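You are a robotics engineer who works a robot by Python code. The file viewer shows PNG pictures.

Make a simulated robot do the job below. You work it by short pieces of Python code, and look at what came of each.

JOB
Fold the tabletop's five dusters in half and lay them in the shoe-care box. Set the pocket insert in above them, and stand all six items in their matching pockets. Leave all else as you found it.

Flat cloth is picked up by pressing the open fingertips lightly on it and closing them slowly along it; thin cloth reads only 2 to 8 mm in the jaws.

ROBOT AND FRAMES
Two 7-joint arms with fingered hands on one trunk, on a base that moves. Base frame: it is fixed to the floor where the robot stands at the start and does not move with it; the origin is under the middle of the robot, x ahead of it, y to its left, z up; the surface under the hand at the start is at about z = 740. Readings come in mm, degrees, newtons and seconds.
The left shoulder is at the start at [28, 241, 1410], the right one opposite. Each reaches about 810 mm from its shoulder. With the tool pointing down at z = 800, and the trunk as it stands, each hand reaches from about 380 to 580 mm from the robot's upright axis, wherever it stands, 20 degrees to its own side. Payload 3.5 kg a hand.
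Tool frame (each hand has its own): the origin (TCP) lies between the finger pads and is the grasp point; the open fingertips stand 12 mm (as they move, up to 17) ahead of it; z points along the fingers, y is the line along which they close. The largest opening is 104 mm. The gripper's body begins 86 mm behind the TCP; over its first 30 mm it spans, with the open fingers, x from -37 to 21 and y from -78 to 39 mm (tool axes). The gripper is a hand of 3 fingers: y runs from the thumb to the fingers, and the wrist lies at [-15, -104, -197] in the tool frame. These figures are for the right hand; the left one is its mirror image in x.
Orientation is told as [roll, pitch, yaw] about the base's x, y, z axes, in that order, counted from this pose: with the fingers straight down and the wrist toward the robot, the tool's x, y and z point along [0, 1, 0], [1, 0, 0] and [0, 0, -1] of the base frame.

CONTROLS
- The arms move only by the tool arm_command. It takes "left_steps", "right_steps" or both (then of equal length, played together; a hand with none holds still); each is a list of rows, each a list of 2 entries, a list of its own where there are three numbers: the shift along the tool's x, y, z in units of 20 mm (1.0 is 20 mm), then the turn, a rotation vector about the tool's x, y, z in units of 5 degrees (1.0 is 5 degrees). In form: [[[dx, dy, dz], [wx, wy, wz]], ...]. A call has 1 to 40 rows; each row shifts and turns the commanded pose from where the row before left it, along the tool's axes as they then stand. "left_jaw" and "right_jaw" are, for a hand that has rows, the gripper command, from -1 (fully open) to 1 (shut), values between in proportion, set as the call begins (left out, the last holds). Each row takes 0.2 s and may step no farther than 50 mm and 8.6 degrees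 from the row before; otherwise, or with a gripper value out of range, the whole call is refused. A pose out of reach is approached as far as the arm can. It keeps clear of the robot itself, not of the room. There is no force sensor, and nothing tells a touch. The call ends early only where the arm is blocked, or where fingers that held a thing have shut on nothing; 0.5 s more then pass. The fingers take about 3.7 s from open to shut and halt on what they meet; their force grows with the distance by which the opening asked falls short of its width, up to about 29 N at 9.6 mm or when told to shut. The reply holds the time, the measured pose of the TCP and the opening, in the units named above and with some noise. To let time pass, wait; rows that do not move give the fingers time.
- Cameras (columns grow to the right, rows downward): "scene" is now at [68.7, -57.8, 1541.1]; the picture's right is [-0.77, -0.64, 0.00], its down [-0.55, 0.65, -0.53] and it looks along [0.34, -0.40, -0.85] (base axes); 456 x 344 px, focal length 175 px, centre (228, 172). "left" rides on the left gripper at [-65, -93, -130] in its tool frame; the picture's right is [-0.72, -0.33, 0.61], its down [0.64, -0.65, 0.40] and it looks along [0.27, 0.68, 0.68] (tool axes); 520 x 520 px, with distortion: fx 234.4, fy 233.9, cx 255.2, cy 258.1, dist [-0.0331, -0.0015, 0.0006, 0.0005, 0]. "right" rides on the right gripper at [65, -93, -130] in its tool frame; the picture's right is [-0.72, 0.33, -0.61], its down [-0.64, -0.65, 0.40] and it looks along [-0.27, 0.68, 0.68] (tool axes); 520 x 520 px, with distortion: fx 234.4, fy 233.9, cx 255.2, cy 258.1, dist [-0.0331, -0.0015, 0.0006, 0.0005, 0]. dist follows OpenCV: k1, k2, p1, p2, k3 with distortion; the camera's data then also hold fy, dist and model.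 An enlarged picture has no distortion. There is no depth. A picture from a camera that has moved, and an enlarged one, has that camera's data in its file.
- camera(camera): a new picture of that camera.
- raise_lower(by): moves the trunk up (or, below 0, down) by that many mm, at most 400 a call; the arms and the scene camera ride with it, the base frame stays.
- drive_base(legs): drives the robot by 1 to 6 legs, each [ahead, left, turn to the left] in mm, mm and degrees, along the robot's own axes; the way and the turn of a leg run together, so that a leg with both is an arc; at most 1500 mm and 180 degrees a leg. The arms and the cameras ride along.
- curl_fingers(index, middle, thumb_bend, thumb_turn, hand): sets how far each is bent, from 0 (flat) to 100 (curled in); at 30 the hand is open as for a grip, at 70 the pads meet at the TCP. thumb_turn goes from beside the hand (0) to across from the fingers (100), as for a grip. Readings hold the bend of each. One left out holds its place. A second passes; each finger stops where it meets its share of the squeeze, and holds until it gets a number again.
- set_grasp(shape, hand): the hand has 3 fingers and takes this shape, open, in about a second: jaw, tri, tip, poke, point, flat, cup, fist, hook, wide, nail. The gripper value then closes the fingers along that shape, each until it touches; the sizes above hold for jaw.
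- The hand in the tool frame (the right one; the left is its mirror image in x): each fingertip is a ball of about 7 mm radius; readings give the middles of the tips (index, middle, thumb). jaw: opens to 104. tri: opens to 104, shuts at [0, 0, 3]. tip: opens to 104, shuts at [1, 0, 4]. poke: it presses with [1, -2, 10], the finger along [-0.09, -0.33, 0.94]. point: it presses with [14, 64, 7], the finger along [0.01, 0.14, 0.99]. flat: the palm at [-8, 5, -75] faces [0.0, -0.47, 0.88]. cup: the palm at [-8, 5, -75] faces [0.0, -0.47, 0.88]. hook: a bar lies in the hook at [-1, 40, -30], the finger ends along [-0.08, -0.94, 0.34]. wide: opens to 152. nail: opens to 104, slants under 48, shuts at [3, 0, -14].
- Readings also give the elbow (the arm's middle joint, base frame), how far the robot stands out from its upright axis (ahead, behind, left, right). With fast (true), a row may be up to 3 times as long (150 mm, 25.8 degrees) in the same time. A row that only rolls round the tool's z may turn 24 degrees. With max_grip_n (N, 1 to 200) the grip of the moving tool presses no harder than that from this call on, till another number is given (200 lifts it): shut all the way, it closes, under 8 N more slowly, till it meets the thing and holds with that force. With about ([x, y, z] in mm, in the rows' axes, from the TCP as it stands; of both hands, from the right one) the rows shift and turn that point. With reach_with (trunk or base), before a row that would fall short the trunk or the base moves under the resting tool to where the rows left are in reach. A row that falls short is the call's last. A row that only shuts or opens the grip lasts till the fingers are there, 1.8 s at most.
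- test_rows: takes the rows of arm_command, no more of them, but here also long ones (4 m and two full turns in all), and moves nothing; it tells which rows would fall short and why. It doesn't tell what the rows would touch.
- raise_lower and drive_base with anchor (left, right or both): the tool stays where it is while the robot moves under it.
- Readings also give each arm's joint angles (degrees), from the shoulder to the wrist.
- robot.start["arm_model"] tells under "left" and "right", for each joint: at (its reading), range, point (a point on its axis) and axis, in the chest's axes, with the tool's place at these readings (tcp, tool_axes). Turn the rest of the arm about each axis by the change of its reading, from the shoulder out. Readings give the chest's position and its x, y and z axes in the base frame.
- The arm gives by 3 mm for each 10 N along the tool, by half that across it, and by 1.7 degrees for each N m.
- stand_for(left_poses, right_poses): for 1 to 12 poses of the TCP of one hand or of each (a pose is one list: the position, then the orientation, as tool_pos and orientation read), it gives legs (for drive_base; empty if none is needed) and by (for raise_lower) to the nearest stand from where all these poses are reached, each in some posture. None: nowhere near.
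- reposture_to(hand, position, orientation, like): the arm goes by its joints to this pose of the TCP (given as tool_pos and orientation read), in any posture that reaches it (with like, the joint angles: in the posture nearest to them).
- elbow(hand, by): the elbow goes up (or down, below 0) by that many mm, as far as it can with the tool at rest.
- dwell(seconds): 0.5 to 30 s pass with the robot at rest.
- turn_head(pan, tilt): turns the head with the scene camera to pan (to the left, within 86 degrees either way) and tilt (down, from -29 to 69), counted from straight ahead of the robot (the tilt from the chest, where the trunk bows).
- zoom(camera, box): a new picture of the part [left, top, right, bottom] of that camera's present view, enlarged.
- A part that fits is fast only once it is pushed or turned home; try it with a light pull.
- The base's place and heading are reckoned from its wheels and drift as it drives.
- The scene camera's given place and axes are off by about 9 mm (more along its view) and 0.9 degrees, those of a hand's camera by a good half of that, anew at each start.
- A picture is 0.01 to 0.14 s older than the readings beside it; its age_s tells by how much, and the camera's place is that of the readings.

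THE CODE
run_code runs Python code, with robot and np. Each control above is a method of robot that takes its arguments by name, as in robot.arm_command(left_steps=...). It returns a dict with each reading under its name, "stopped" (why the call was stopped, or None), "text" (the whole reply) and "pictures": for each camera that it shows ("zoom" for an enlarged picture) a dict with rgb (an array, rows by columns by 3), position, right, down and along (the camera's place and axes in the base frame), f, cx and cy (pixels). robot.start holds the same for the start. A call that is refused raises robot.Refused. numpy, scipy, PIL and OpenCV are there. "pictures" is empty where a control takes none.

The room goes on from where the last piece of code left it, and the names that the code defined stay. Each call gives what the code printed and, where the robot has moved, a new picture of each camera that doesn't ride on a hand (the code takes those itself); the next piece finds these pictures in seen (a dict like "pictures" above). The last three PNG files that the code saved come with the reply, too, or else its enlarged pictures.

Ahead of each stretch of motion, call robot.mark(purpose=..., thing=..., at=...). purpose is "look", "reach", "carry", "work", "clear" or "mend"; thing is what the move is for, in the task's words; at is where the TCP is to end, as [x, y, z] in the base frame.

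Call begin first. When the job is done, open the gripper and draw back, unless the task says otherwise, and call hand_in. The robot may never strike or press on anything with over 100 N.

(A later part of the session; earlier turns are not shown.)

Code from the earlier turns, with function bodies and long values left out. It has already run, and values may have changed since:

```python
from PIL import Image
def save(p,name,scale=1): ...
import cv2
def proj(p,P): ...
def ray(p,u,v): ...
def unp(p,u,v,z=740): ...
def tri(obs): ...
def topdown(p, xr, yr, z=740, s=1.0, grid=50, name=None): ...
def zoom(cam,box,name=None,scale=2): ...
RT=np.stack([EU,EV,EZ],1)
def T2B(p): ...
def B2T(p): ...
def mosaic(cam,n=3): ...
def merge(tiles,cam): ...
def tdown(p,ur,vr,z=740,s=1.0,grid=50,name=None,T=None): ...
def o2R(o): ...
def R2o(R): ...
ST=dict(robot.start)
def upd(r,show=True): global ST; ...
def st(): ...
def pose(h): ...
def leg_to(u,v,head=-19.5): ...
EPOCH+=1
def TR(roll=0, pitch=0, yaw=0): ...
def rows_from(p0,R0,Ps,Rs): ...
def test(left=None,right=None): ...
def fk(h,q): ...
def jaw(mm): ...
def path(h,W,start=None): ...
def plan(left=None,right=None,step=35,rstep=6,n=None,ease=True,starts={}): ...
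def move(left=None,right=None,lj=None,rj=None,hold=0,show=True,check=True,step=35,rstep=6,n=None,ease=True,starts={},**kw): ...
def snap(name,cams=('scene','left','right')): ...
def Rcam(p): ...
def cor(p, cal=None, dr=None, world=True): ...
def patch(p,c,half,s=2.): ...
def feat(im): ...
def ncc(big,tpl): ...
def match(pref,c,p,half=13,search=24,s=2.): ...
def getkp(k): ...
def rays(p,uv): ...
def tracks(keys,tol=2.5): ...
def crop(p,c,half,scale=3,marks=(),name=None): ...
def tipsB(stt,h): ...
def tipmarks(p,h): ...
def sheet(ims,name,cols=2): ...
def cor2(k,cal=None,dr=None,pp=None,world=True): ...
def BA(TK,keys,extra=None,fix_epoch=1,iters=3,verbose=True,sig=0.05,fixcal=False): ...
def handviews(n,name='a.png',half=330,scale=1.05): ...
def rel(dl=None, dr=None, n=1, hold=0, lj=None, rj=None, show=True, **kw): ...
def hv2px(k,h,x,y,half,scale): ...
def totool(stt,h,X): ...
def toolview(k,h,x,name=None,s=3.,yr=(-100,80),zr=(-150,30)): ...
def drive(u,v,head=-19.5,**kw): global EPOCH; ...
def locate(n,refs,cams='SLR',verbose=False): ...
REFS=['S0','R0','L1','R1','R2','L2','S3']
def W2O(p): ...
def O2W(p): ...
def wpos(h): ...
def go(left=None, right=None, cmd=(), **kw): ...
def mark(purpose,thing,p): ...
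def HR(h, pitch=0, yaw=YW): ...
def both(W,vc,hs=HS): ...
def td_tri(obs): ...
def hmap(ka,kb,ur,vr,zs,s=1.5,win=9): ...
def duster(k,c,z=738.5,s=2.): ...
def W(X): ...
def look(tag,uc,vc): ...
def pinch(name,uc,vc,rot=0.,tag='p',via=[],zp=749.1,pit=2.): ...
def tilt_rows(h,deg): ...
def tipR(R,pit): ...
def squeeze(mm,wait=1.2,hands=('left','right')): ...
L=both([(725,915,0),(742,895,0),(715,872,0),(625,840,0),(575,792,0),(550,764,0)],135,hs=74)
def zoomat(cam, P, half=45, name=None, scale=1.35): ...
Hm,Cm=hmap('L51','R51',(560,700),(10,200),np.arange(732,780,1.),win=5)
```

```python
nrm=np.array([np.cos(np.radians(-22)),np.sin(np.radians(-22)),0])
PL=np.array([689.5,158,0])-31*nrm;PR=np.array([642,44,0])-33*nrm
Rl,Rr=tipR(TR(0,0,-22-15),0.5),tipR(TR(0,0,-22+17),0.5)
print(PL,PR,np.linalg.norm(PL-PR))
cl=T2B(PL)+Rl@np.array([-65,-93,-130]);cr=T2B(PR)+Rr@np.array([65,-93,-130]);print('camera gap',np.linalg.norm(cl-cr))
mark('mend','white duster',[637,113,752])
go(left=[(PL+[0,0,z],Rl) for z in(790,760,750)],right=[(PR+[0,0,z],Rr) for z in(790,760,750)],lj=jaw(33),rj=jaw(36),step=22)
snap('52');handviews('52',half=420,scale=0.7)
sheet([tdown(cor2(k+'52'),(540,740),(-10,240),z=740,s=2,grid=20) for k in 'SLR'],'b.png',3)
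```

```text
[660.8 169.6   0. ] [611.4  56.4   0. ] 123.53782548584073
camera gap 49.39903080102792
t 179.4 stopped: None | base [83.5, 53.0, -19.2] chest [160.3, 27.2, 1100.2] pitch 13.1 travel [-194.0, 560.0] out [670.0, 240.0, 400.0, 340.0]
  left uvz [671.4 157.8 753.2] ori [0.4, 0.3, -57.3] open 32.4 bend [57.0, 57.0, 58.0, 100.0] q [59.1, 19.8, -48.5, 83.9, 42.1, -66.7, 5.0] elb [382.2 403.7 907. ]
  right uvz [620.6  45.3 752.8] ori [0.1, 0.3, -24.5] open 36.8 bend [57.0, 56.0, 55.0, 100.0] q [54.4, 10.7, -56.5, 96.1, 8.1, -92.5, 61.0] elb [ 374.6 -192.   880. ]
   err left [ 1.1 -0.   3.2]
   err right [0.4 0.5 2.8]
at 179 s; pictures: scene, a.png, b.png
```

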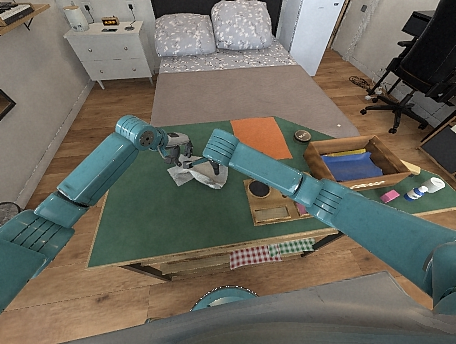

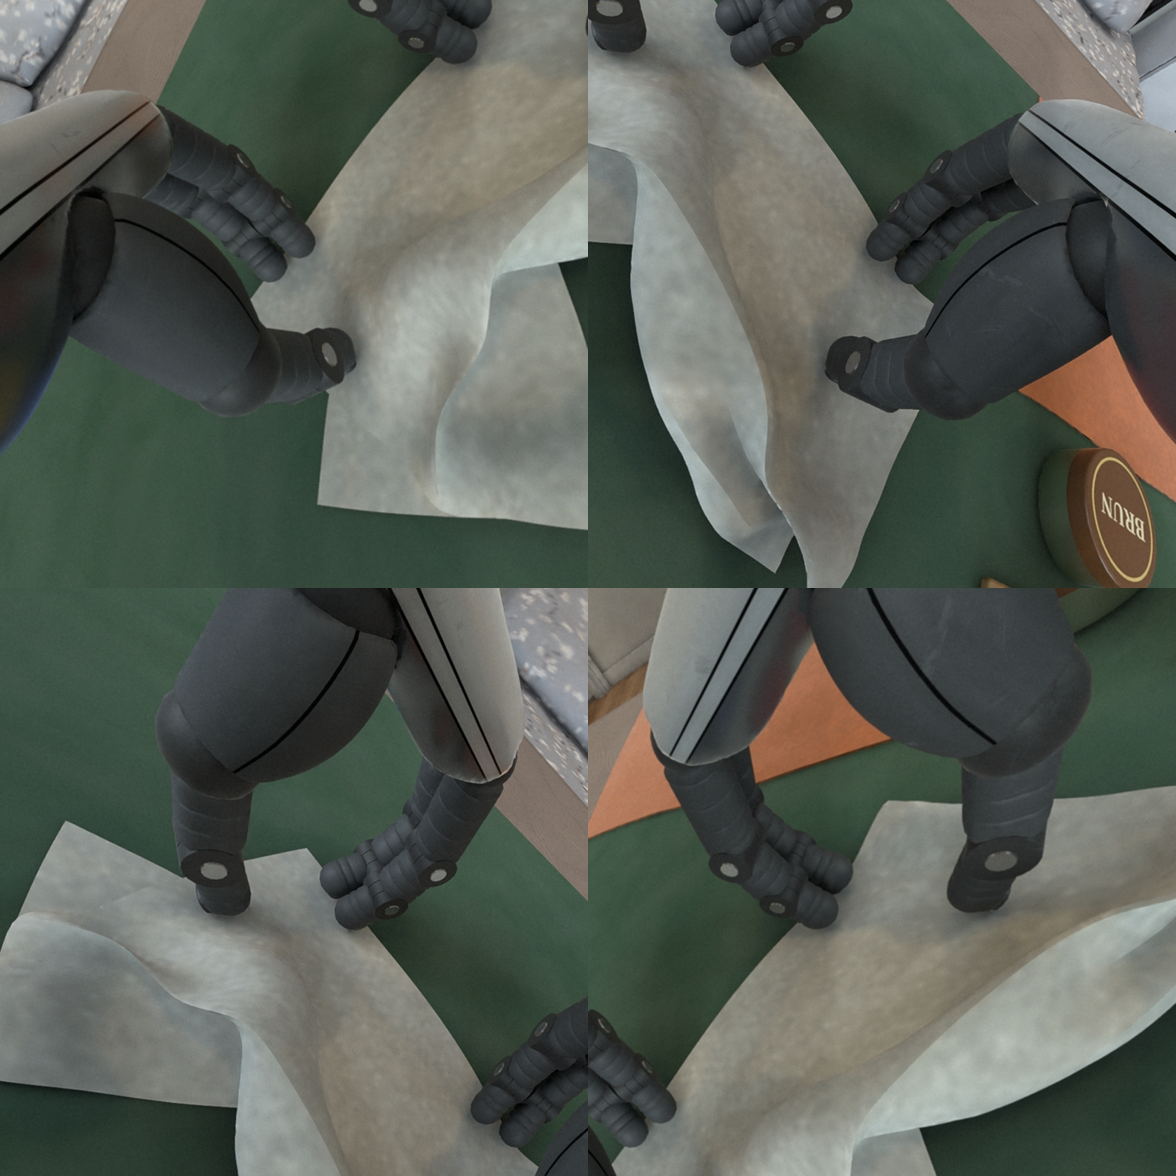

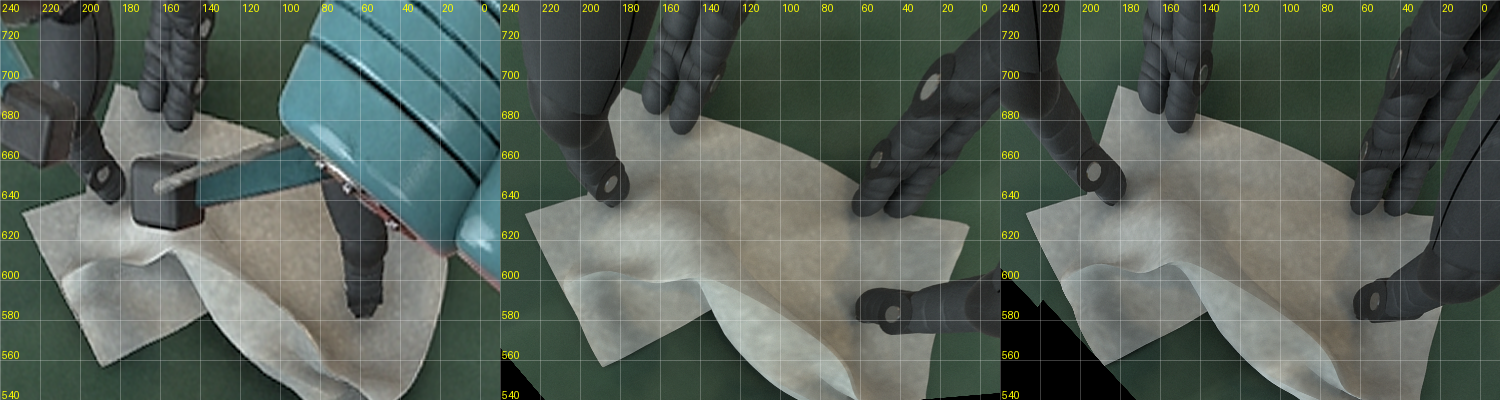

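```python
squeeze(0,0)
if max(ST['left_opening'],ST['right_opening'])>10: upd(robot.dwell(seconds=0.6))
print(ST['left_fingertips'],ST['right_fingertips'])
snap('53');handviews('53',half=420,scale=0.7)
sheet([tdown(cor2(k+'53'),(540,740),(-10,240),z=740,s=2,grid=20) for k in 'SLR'],'b.png',3)
```

```text
t 182.9 stopped: None | base [83.5, 52.9, -19.2] chest [160.7, 26.9, 1099.9] pitch 13.1 travel [-194.0, 560.0] out [660.0, 240.0, 400.0, 340.0]
  left uvz [670.7 157.6 752.1] ori [0.4, 0.5, -57.3] open 0.0 bend [71.0, 72.0, 70.0, 100.0] q [59.0, 19.8, -48.6, 84.0, 42.0, -66.8, 5.1] elb [382.2 403.7 906. ]
  right uvz [620.8  44.6 752. ] ori [0.0, 0.2, -24.6] open 3.6 bend [70.0, 71.0, 70.0, 100.0] q [54.4, 10.7, -56.6, 96.2, 7.9, -92.5, 61.1] elb [ 374.6 -192.   879. ]
  tips [[-6.9, -0.8, 3.0], [12.3, -1.3, 2.9], [1.9, -2.1, 2.8]] [[9.4, 9.2, 3.0], [-10.0, 5.2, 2.7], [3.4, -2.8, 1.0]]
[[-6.9, -0.8, 3.0], [12.3, -1.3, 2.9], [1.9, -2.1, 2.8]] [[9.4, 9.2, 3.0], [-10.0, 5.2, 2.7], [3.4, -2.8, 1.0]]
at 183 s; pictures: scene, a.png, b.png
```

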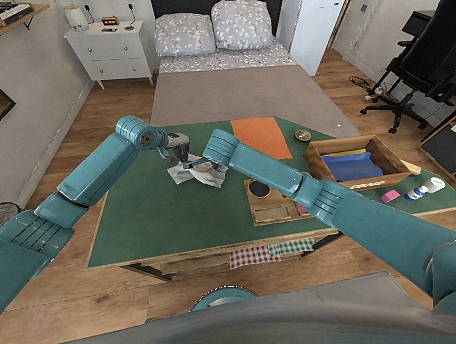

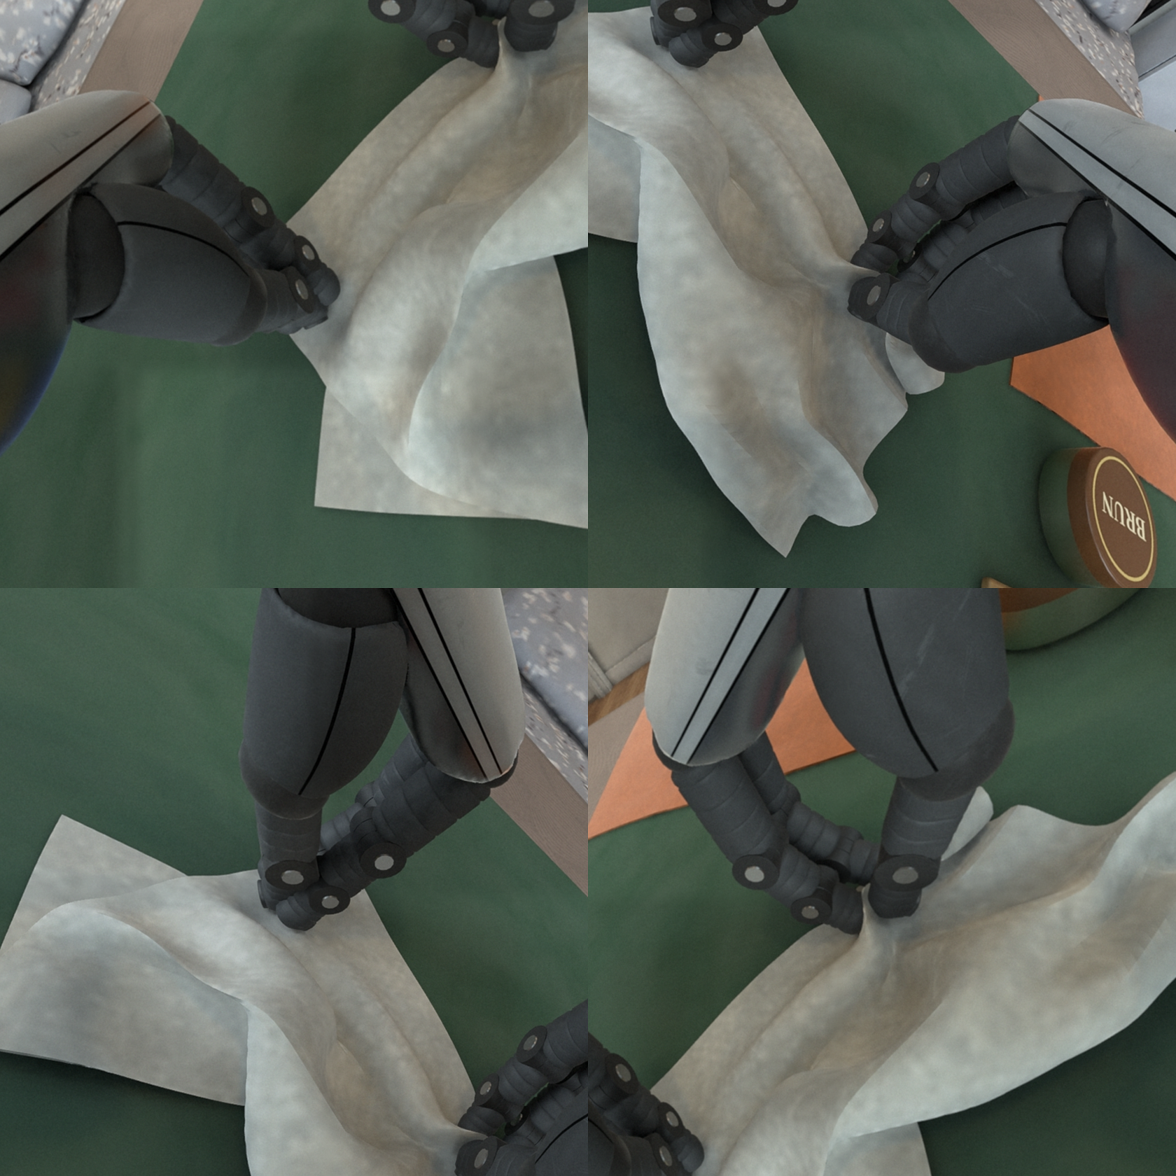

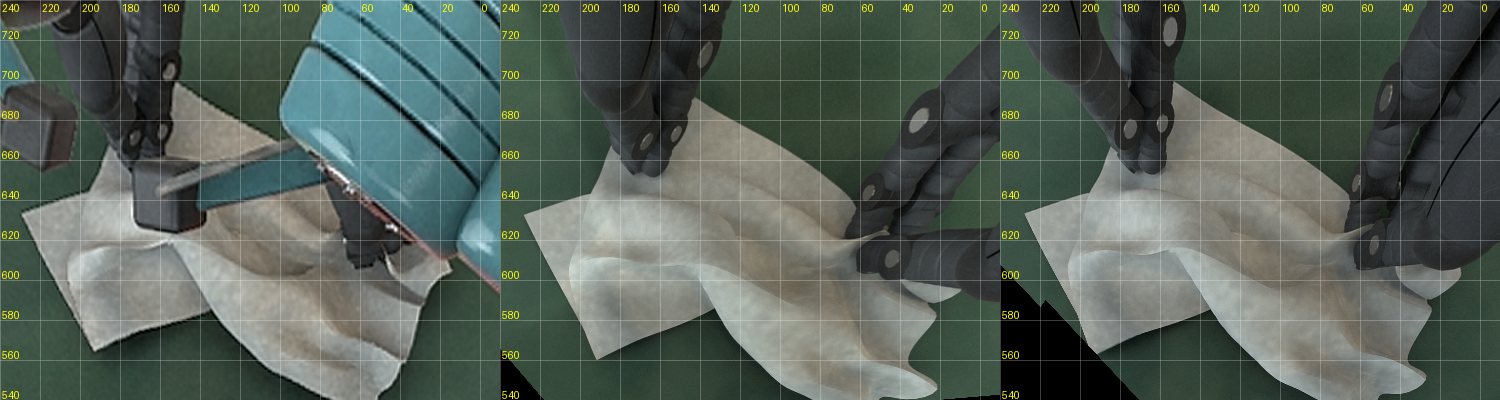

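```python
r=rel([4,0,14],None,n=2,hold=5,lj=jaw(42))
snap('54');handviews('54',half=420,scale=0.7)
sheet([tdown(cor2(k+'54'),(540,740),(-10,240),z=740,s=2,grid=20) for k in 'SLR'],'b.png',3)
print(wpos('left'),wpos('right'))
```

```text
t 184.4 stopped: None | base [83.5, 53.0, -19.1] chest [161.1, 27.1, 1099.9] pitch 13.2 travel [-194.0, 560.0] out [680.0, 240.0, 400.0, 340.0]
  left uvz [675.1 158.3 764.1] ori [0.4, 0.5, -57.3] open 41.6 bend [54.0, 54.0, 54.0, 100.0] q [60.4, 19.7, -48.1, 84.0, 42.8, -68.2, 5.0] elb [386.6 403.2 912. ]
  right uvz [620.7  46.  752.2] ori [0.2, 0.2, -24.5] open 1.6 bend [69.0, 71.0, 70.0, 100.0] q [54.4, 10.7, -56.6, 96.2, 7.9, -92.4, 61.1] elb [ 374.6 -192.   879. ]
  tips [[-6.3, 28.1, 3.7], [10.7, 28.1, 3.5], [0.2, -29.6, 2.9]] [[5.0, 8.9, 3.0], [-12.3, 2.4, 1.6], [1.8, -3.7, 0.7]]
[665.5 170.2 764.1] [611.9  57.5 752.2]
at 184 s; pictures: scene, a.png, b.png
```

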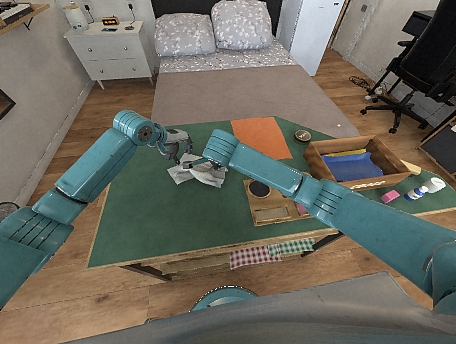

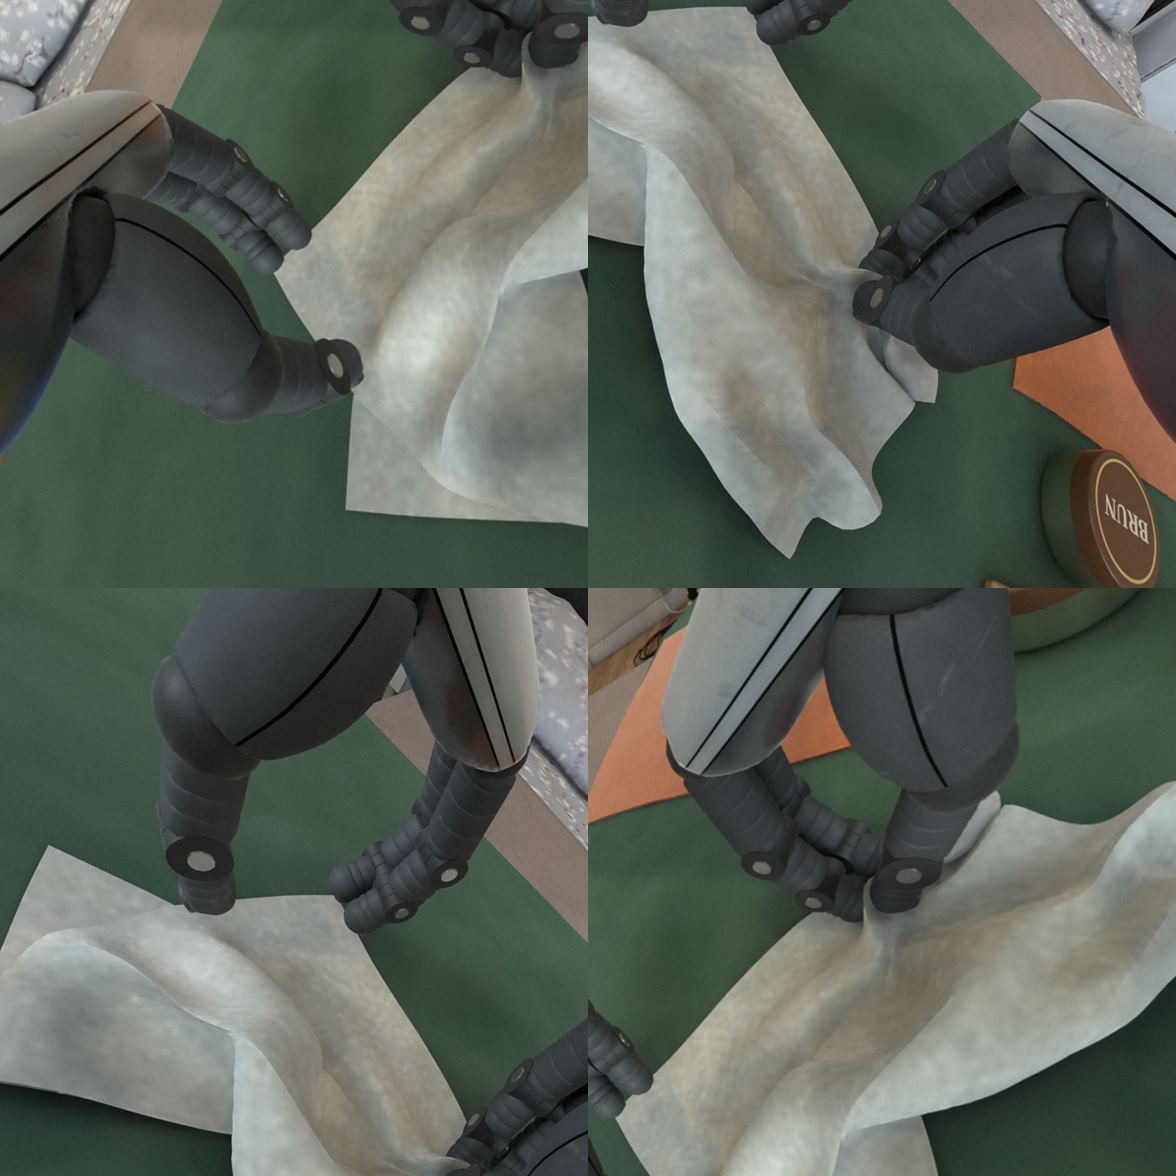

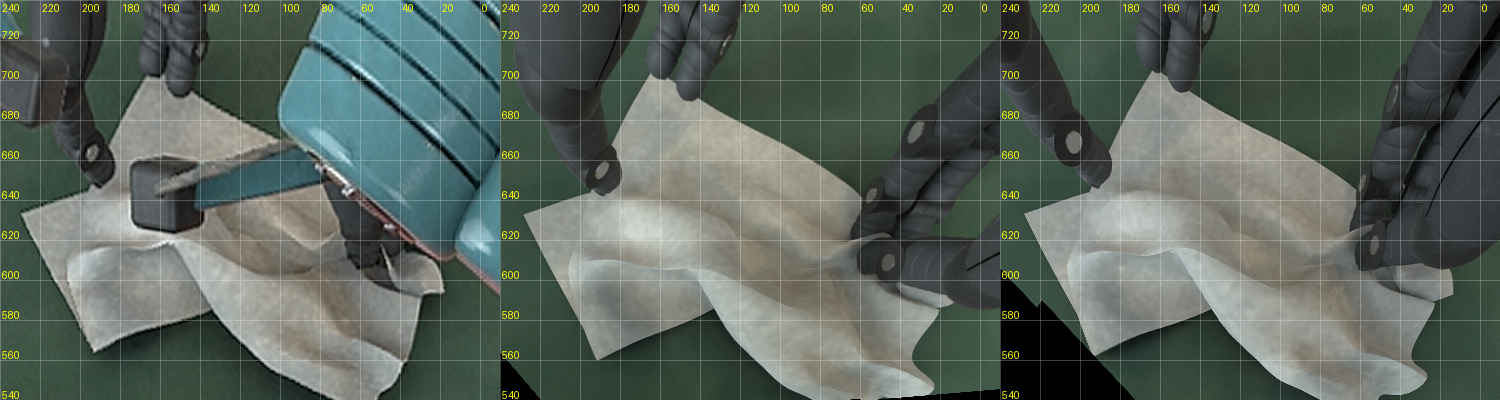

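```python
import inspect
print(wpos('left'),wpos('right'))
print(ST.keys())
```

```text
[665.5 170.2 764.1] [611.9  57.5 752.2]
dict_keys(['stopped', 'text', 'time_s', 'left_tool_pos', 'left_orientation', 'left_opening', 'left_shape', 'left_bend', 'left_fingertips', 'left_joint angles', 'left_elbow', 'right_tool_pos', 'right_orientation', 'right_opening', 'right_shape', 'right_bend', 'right_fingertips', 'right_joint angles', 'right_elbow', 'trunk travel left (down, up)', 'robot x, y, heading', 'stands out', 'chest position', 'chest axes', 'head pan, tilt', 'pictures', 'arm_model', "left joints allow a turn about the tool's z of", "right joints allow a turn about the tool's z of", 'stopped in row 2 (left hand)', 'stopped in row 1 (left hand)'])
at 184 s; pictures: none, as the robot has not moved
```

```python
snap('55')
tdown(cor2('S55'),(380,880),(-150,350),740,2.0,50,name='b.png')
handviews('55','a.png')
```

```text
at 184 s; pictures: b.png, a.png
```

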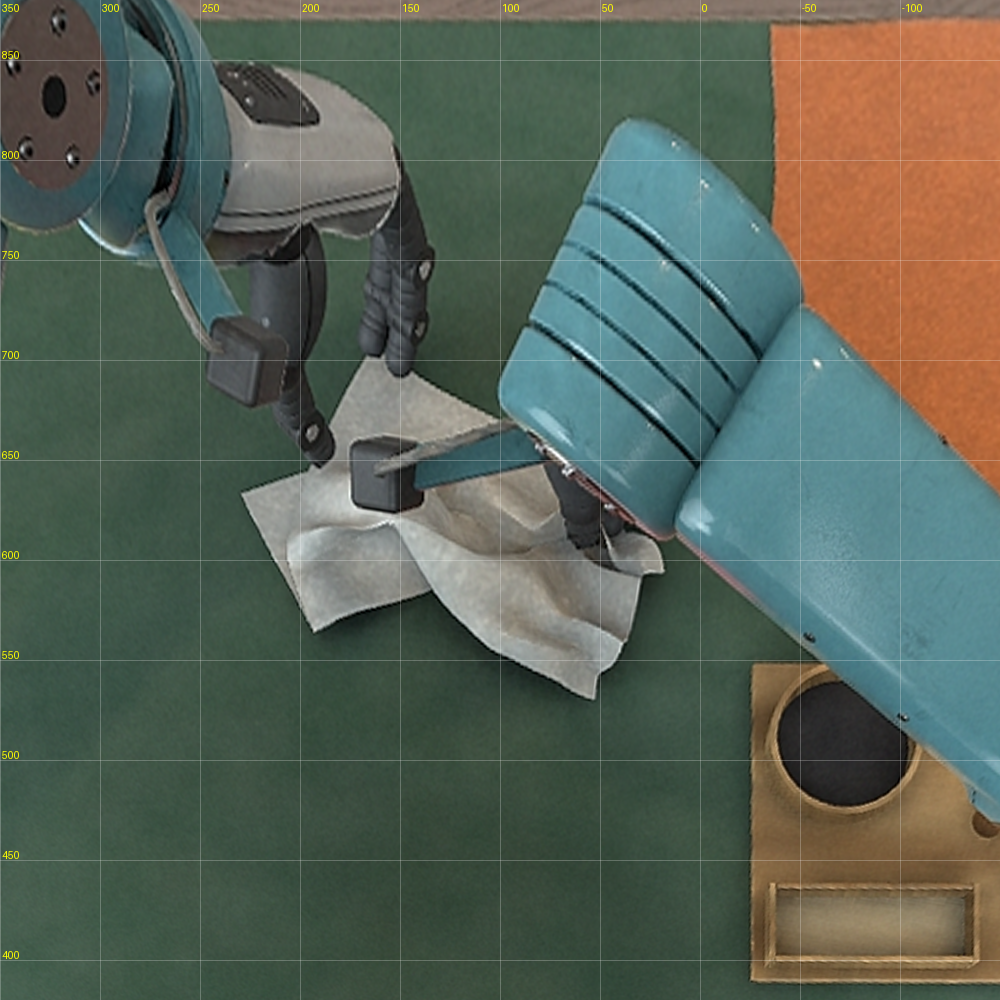

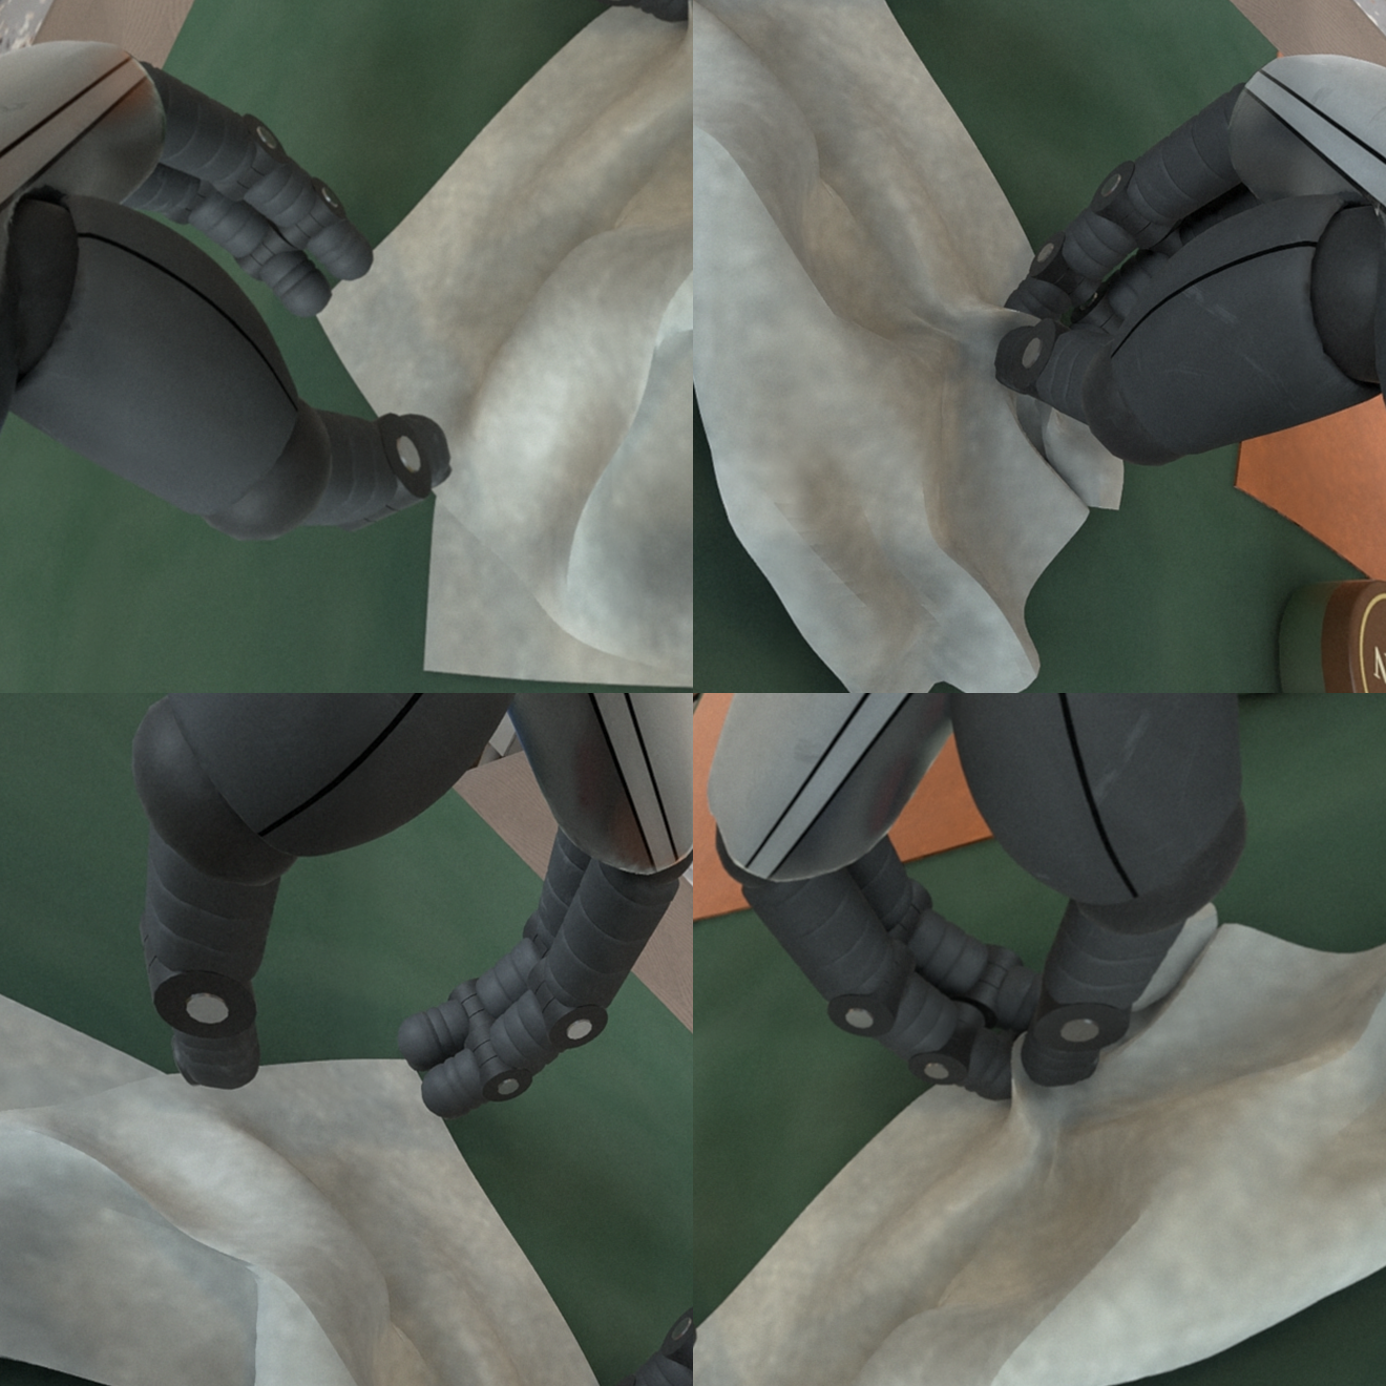

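```python
a=tdown(cor2('L55'),(520,740),(-10,250),739,3.0,20);b=tdown(cor2('R55'),(520,740),(-10,250),739,3.0,20)
sheet([a,b],'a.png',2)
print(ST['left_fingertips'],ST['right_fingertips'],ST['left_opening'],ST['right_opening'],ST['left_bend'],ST['right_bend'])
for h in('left','right'):
    p,R=pose(h);print(h,B2T(p),np.round(RT.T@R,3))
    print([W(B2T(x)) if False else O2W(B2T(x)) for x in tipsB(h)] if 'tipsB' in globals() else '')
    c=p+R@np.array([-65 if h=='left' else 65,-93,-130]);print('cam',B2T(c))
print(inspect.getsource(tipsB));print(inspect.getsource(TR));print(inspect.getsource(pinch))
```

```text
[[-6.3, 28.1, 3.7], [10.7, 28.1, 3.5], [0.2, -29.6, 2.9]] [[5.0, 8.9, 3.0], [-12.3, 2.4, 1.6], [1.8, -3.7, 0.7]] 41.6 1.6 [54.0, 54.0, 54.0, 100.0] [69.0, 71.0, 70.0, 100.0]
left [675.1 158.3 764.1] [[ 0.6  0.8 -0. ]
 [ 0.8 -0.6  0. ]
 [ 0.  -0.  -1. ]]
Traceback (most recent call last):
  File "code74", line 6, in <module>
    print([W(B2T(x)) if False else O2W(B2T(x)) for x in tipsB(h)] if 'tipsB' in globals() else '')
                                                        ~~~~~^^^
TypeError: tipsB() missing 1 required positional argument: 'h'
at 184 s; pictures: a.png
```

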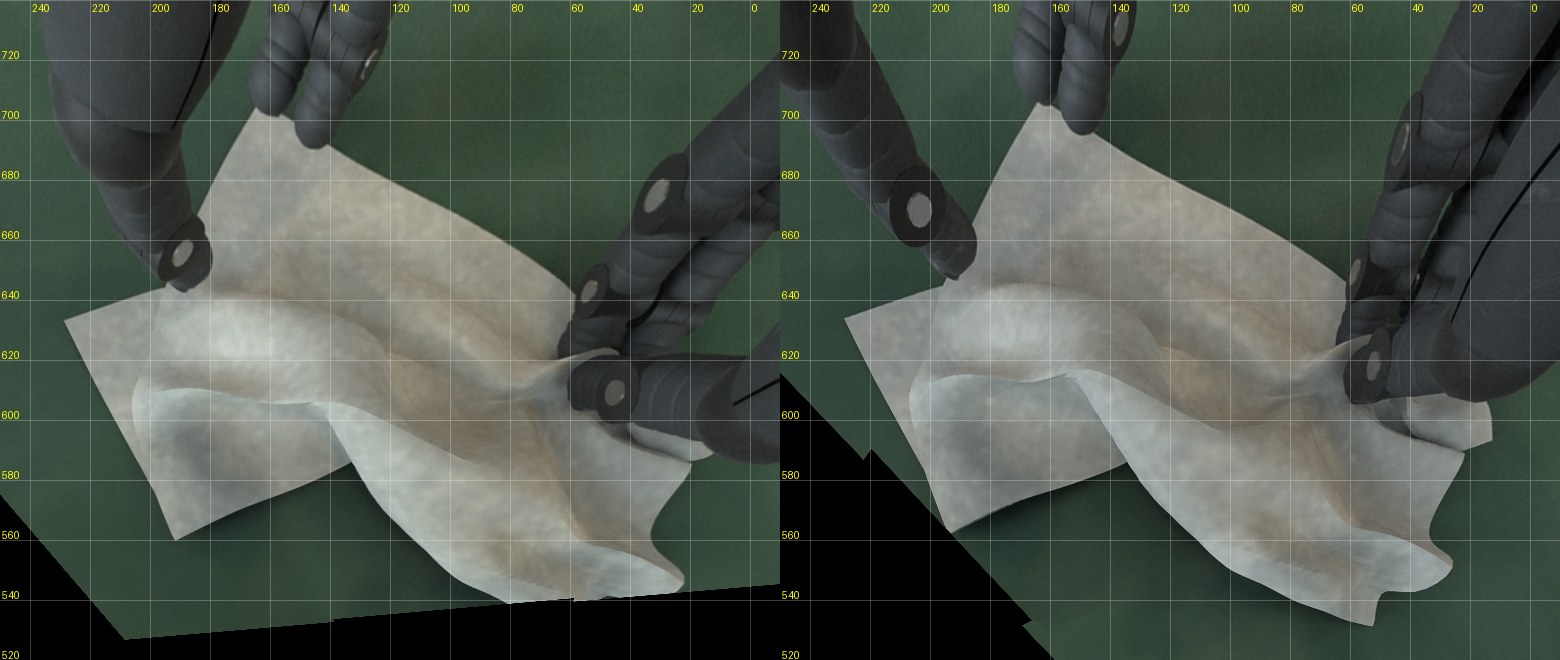

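```python
zs=np.arange(734,762,0.5)
Hm,Cm=hmap('L55','R55',(600,710),(80,210),zs,s=3,win=7)
np.set_printoptions(linewidth=220)
vs=list(range(200,85,-10))
print('     ',' '.join('%6d'%v for v in vs))
for u in range(700,605,-5):
    r=int((710-u)*3)
    print(u,' ',' '.join(('%6.1f'%Hm[r,int((210-v)*3)]) if Cm[r,int((210-v)*3)]>0.45 else '     .' for v in vs))
a=tdown(cor2('L55'),(600,720),(80,240),739,5.0,0);b=tdown(cor2('R55'),(600,720),(80,240),739,5.0,0)
from PIL import ImageOps
def enh(I):
    g=np.asarray(I.convert('L')).astype(np.float32);g=cv2.GaussianBlur(g,(0,0),2)
    return Image.fromarray(np.clip((g-100)*3,0,255).astype(np.uint8)).convert('RGB')
sheet([enh(a),enh(b)],'a.png',2)
```

```text
200    190    180    170    160    150    140    130    120    110    100     90
700        .      .      .  740.0  738.5      .      .      .      .      .      .      .
695        .      .      .  740.0  740.0  760.0      .      .      .      .      .      .
690        .      .  739.5  740.0  759.5  761.5  737.5  739.5      .      .      .      .
685        .      .  740.0  740.0  739.5  739.5  741.5  742.5  739.0      .      .      .
680        .      .  740.0  740.0  740.5  740.5  741.5  744.5  742.0  738.0      .      .
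675        .      .  740.0  740.5  740.5  740.5  754.5  740.5  744.5  742.0  739.0      .
670        .      .  740.0  740.5  739.5  740.0  740.5  740.5  741.0  744.0  742.5  738.5
665        .      .  742.5  741.0  740.5  740.5  740.5  741.0  740.5  740.5  744.5  742.0
660        .      .      .  738.5  740.5  741.0  741.0  740.5  740.0  741.5  743.0  744.5
655        .      .      .  740.5  741.5  741.0  741.0  742.0  741.5  740.5  742.0  746.5
650        .      .  754.0  741.5  742.5  742.5  742.0  743.5  743.0  741.5  740.5  740.5
645    740.5  758.5  756.5      .  744.5  743.0  741.5  745.0  745.5  744.0  741.0  740.5
640    741.0      .  756.0      .      .      .  743.0      .  758.5      .  761.0  741.0
635    741.0  744.0  755.0  752.5  752.5      .      .  749.0  748.5      .      .  742.5
630    741.0  743.5  748.5  753.0  757.0  757.0      .      .  749.5  750.5  750.5  746.0
625    741.5  743.0  748.0  748.5  759.0  761.5  759.5  748.5  749.5  750.0  753.5      .
620    740.5      .      .  751.5      .  761.5  761.5  759.0  748.0  749.0  752.0  753.0
615    742.0      .      .  754.5      .      .      .      .  750.0  749.0  750.0      .
610        .  750.5  750.5      .      .      .      .      .  744.0  742.5  753.0  750.5
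at 184 s; pictures: a.png
```

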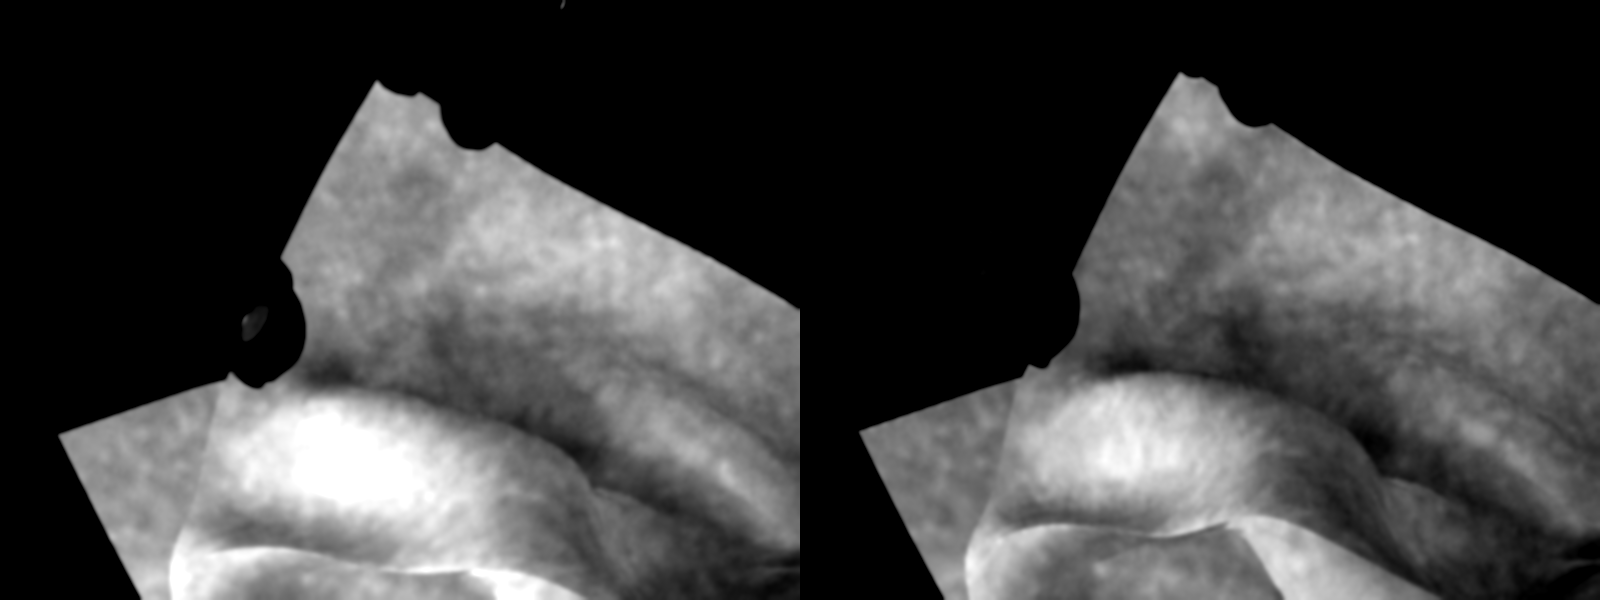

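```python
RL=tipR(TR(0,0,-85),1.0)
mark('mend','white duster',[661,146,749.5])
r=go(left=[([661,146,762],RL),([661,146,749.4],RL)],step=12,rstep=7)
print(wpos('left'),ST['left_fingertips'],ST['left_joint angles'],ST['left_elbow'])
snap('56');handviews('56')
```

```text
t 186.7 stopped: None | base [83.5, 53.0, -19.1] chest [160.6, 27.3, 1100.0] pitch 13.1 travel [-194.0, 560.0] out [670.0, 240.0, 350.0, 340.0]
  left uvz [670.4 133.8 752.6] ori [0.0, 0.6, -104.6] open 42.0 bend [55.0, 54.0, 54.0, 100.0] q [70.6, 10.5, -49.0, 54.1, 75.3, -74.3, -59.0] elb [423.5 355.8 949. ]
  right uvz [620.5  46.1 752.3] ori [0.2, 0.2, -24.4] open 1.6 bend [70.0, 71.0, 70.0, 100.0] q [54.4, 10.7, -56.6, 96.2, 7.9, -92.3, 61.1] elb [ 374.6 -192.   879. ]
   err left [-0.  -0.4  3.2]
[661.  145.6 752.6] [[-5.8, 26.7, 3.9], [10.5, 28.2, 4.0], [0.2, -29.6, 2.9]] [70.6, 10.5, -49.0, 54.1, 75.3, -74.3, -59.0] [518.0, 194.0, 949.0]
at 187 s; pictures: scene, a.png
```

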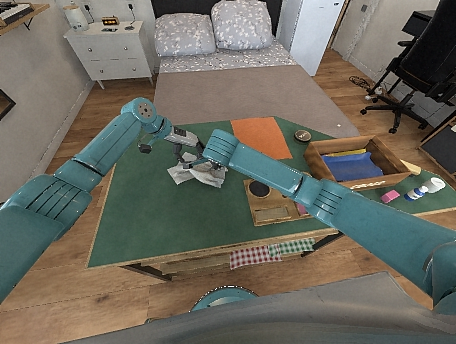

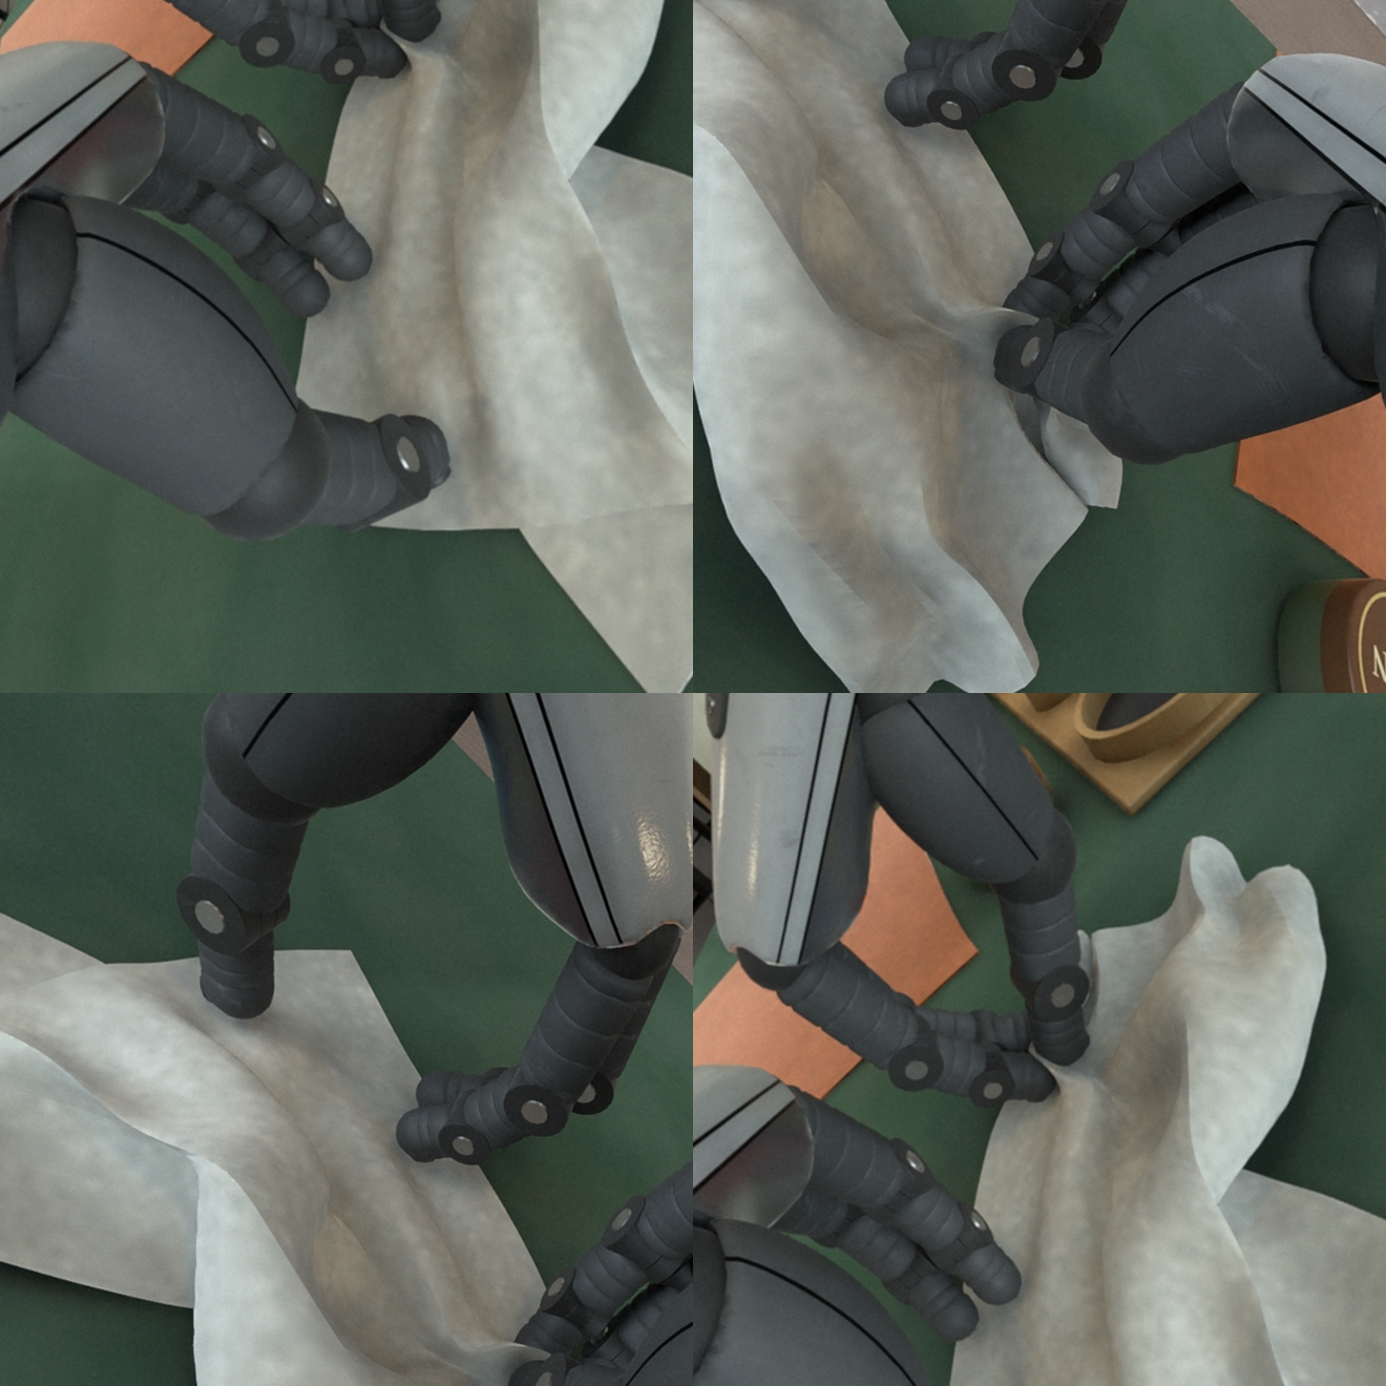

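```python
squeeze(0,0,hands=('left',))
print(wpos('left'),ST['left_fingertips'],ST['left_opening'],ST['left_bend'])
snap('57');handviews('57')
```

```text
t 190.2 stopped: stopped in row 1 (left hand): the held thing left the tool; the commanded pose is now the measured one | base [83.5, 53.0, -19.1] chest [161.0, 27.0, 1099.8] pitch 13.2 travel [-194.0, 560.0] out [670.0, 240.0, 350.0, 340.0]
  left uvz [670.1 131.6 753.9] ori [0.1, 0.3, -104.7] open 0.0 bend [65.0, 70.0, 70.0, 100.0] q [70.5, 10.5, -48.8, 54.6, 75.3, -74.3, -58.8] elb [423.5 355.8 949. ]
  right uvz [621.2  46.1 752.6] ori [0.2, 0.1, -24.4] open 1.2 bend [69.0, 71.0, 70.0, 100.0] q [54.4, 10.6, -56.6, 96.2, 7.9, -92.3, 61.0] elb [ 375.5 -191.6  879. ]
  tips [[-6.2, 9.4, 5.7], [11.0, 6.7, 4.0], [0.0, -2.7, 3.2]] [[5.0, 8.9, 3.0], [-12.3, 2.4, 1.6], [1.8, -3.7, 0.7]]
[660.7 143.5 753.9] [[-6.2, 9.4, 5.7], [11.0, 6.7, 4.0], [0.0, -2.7, 3.2]] 0.0 [65.0, 70.0, 70.0, 100.0]
at 191 s; pictures: scene, a.png
```

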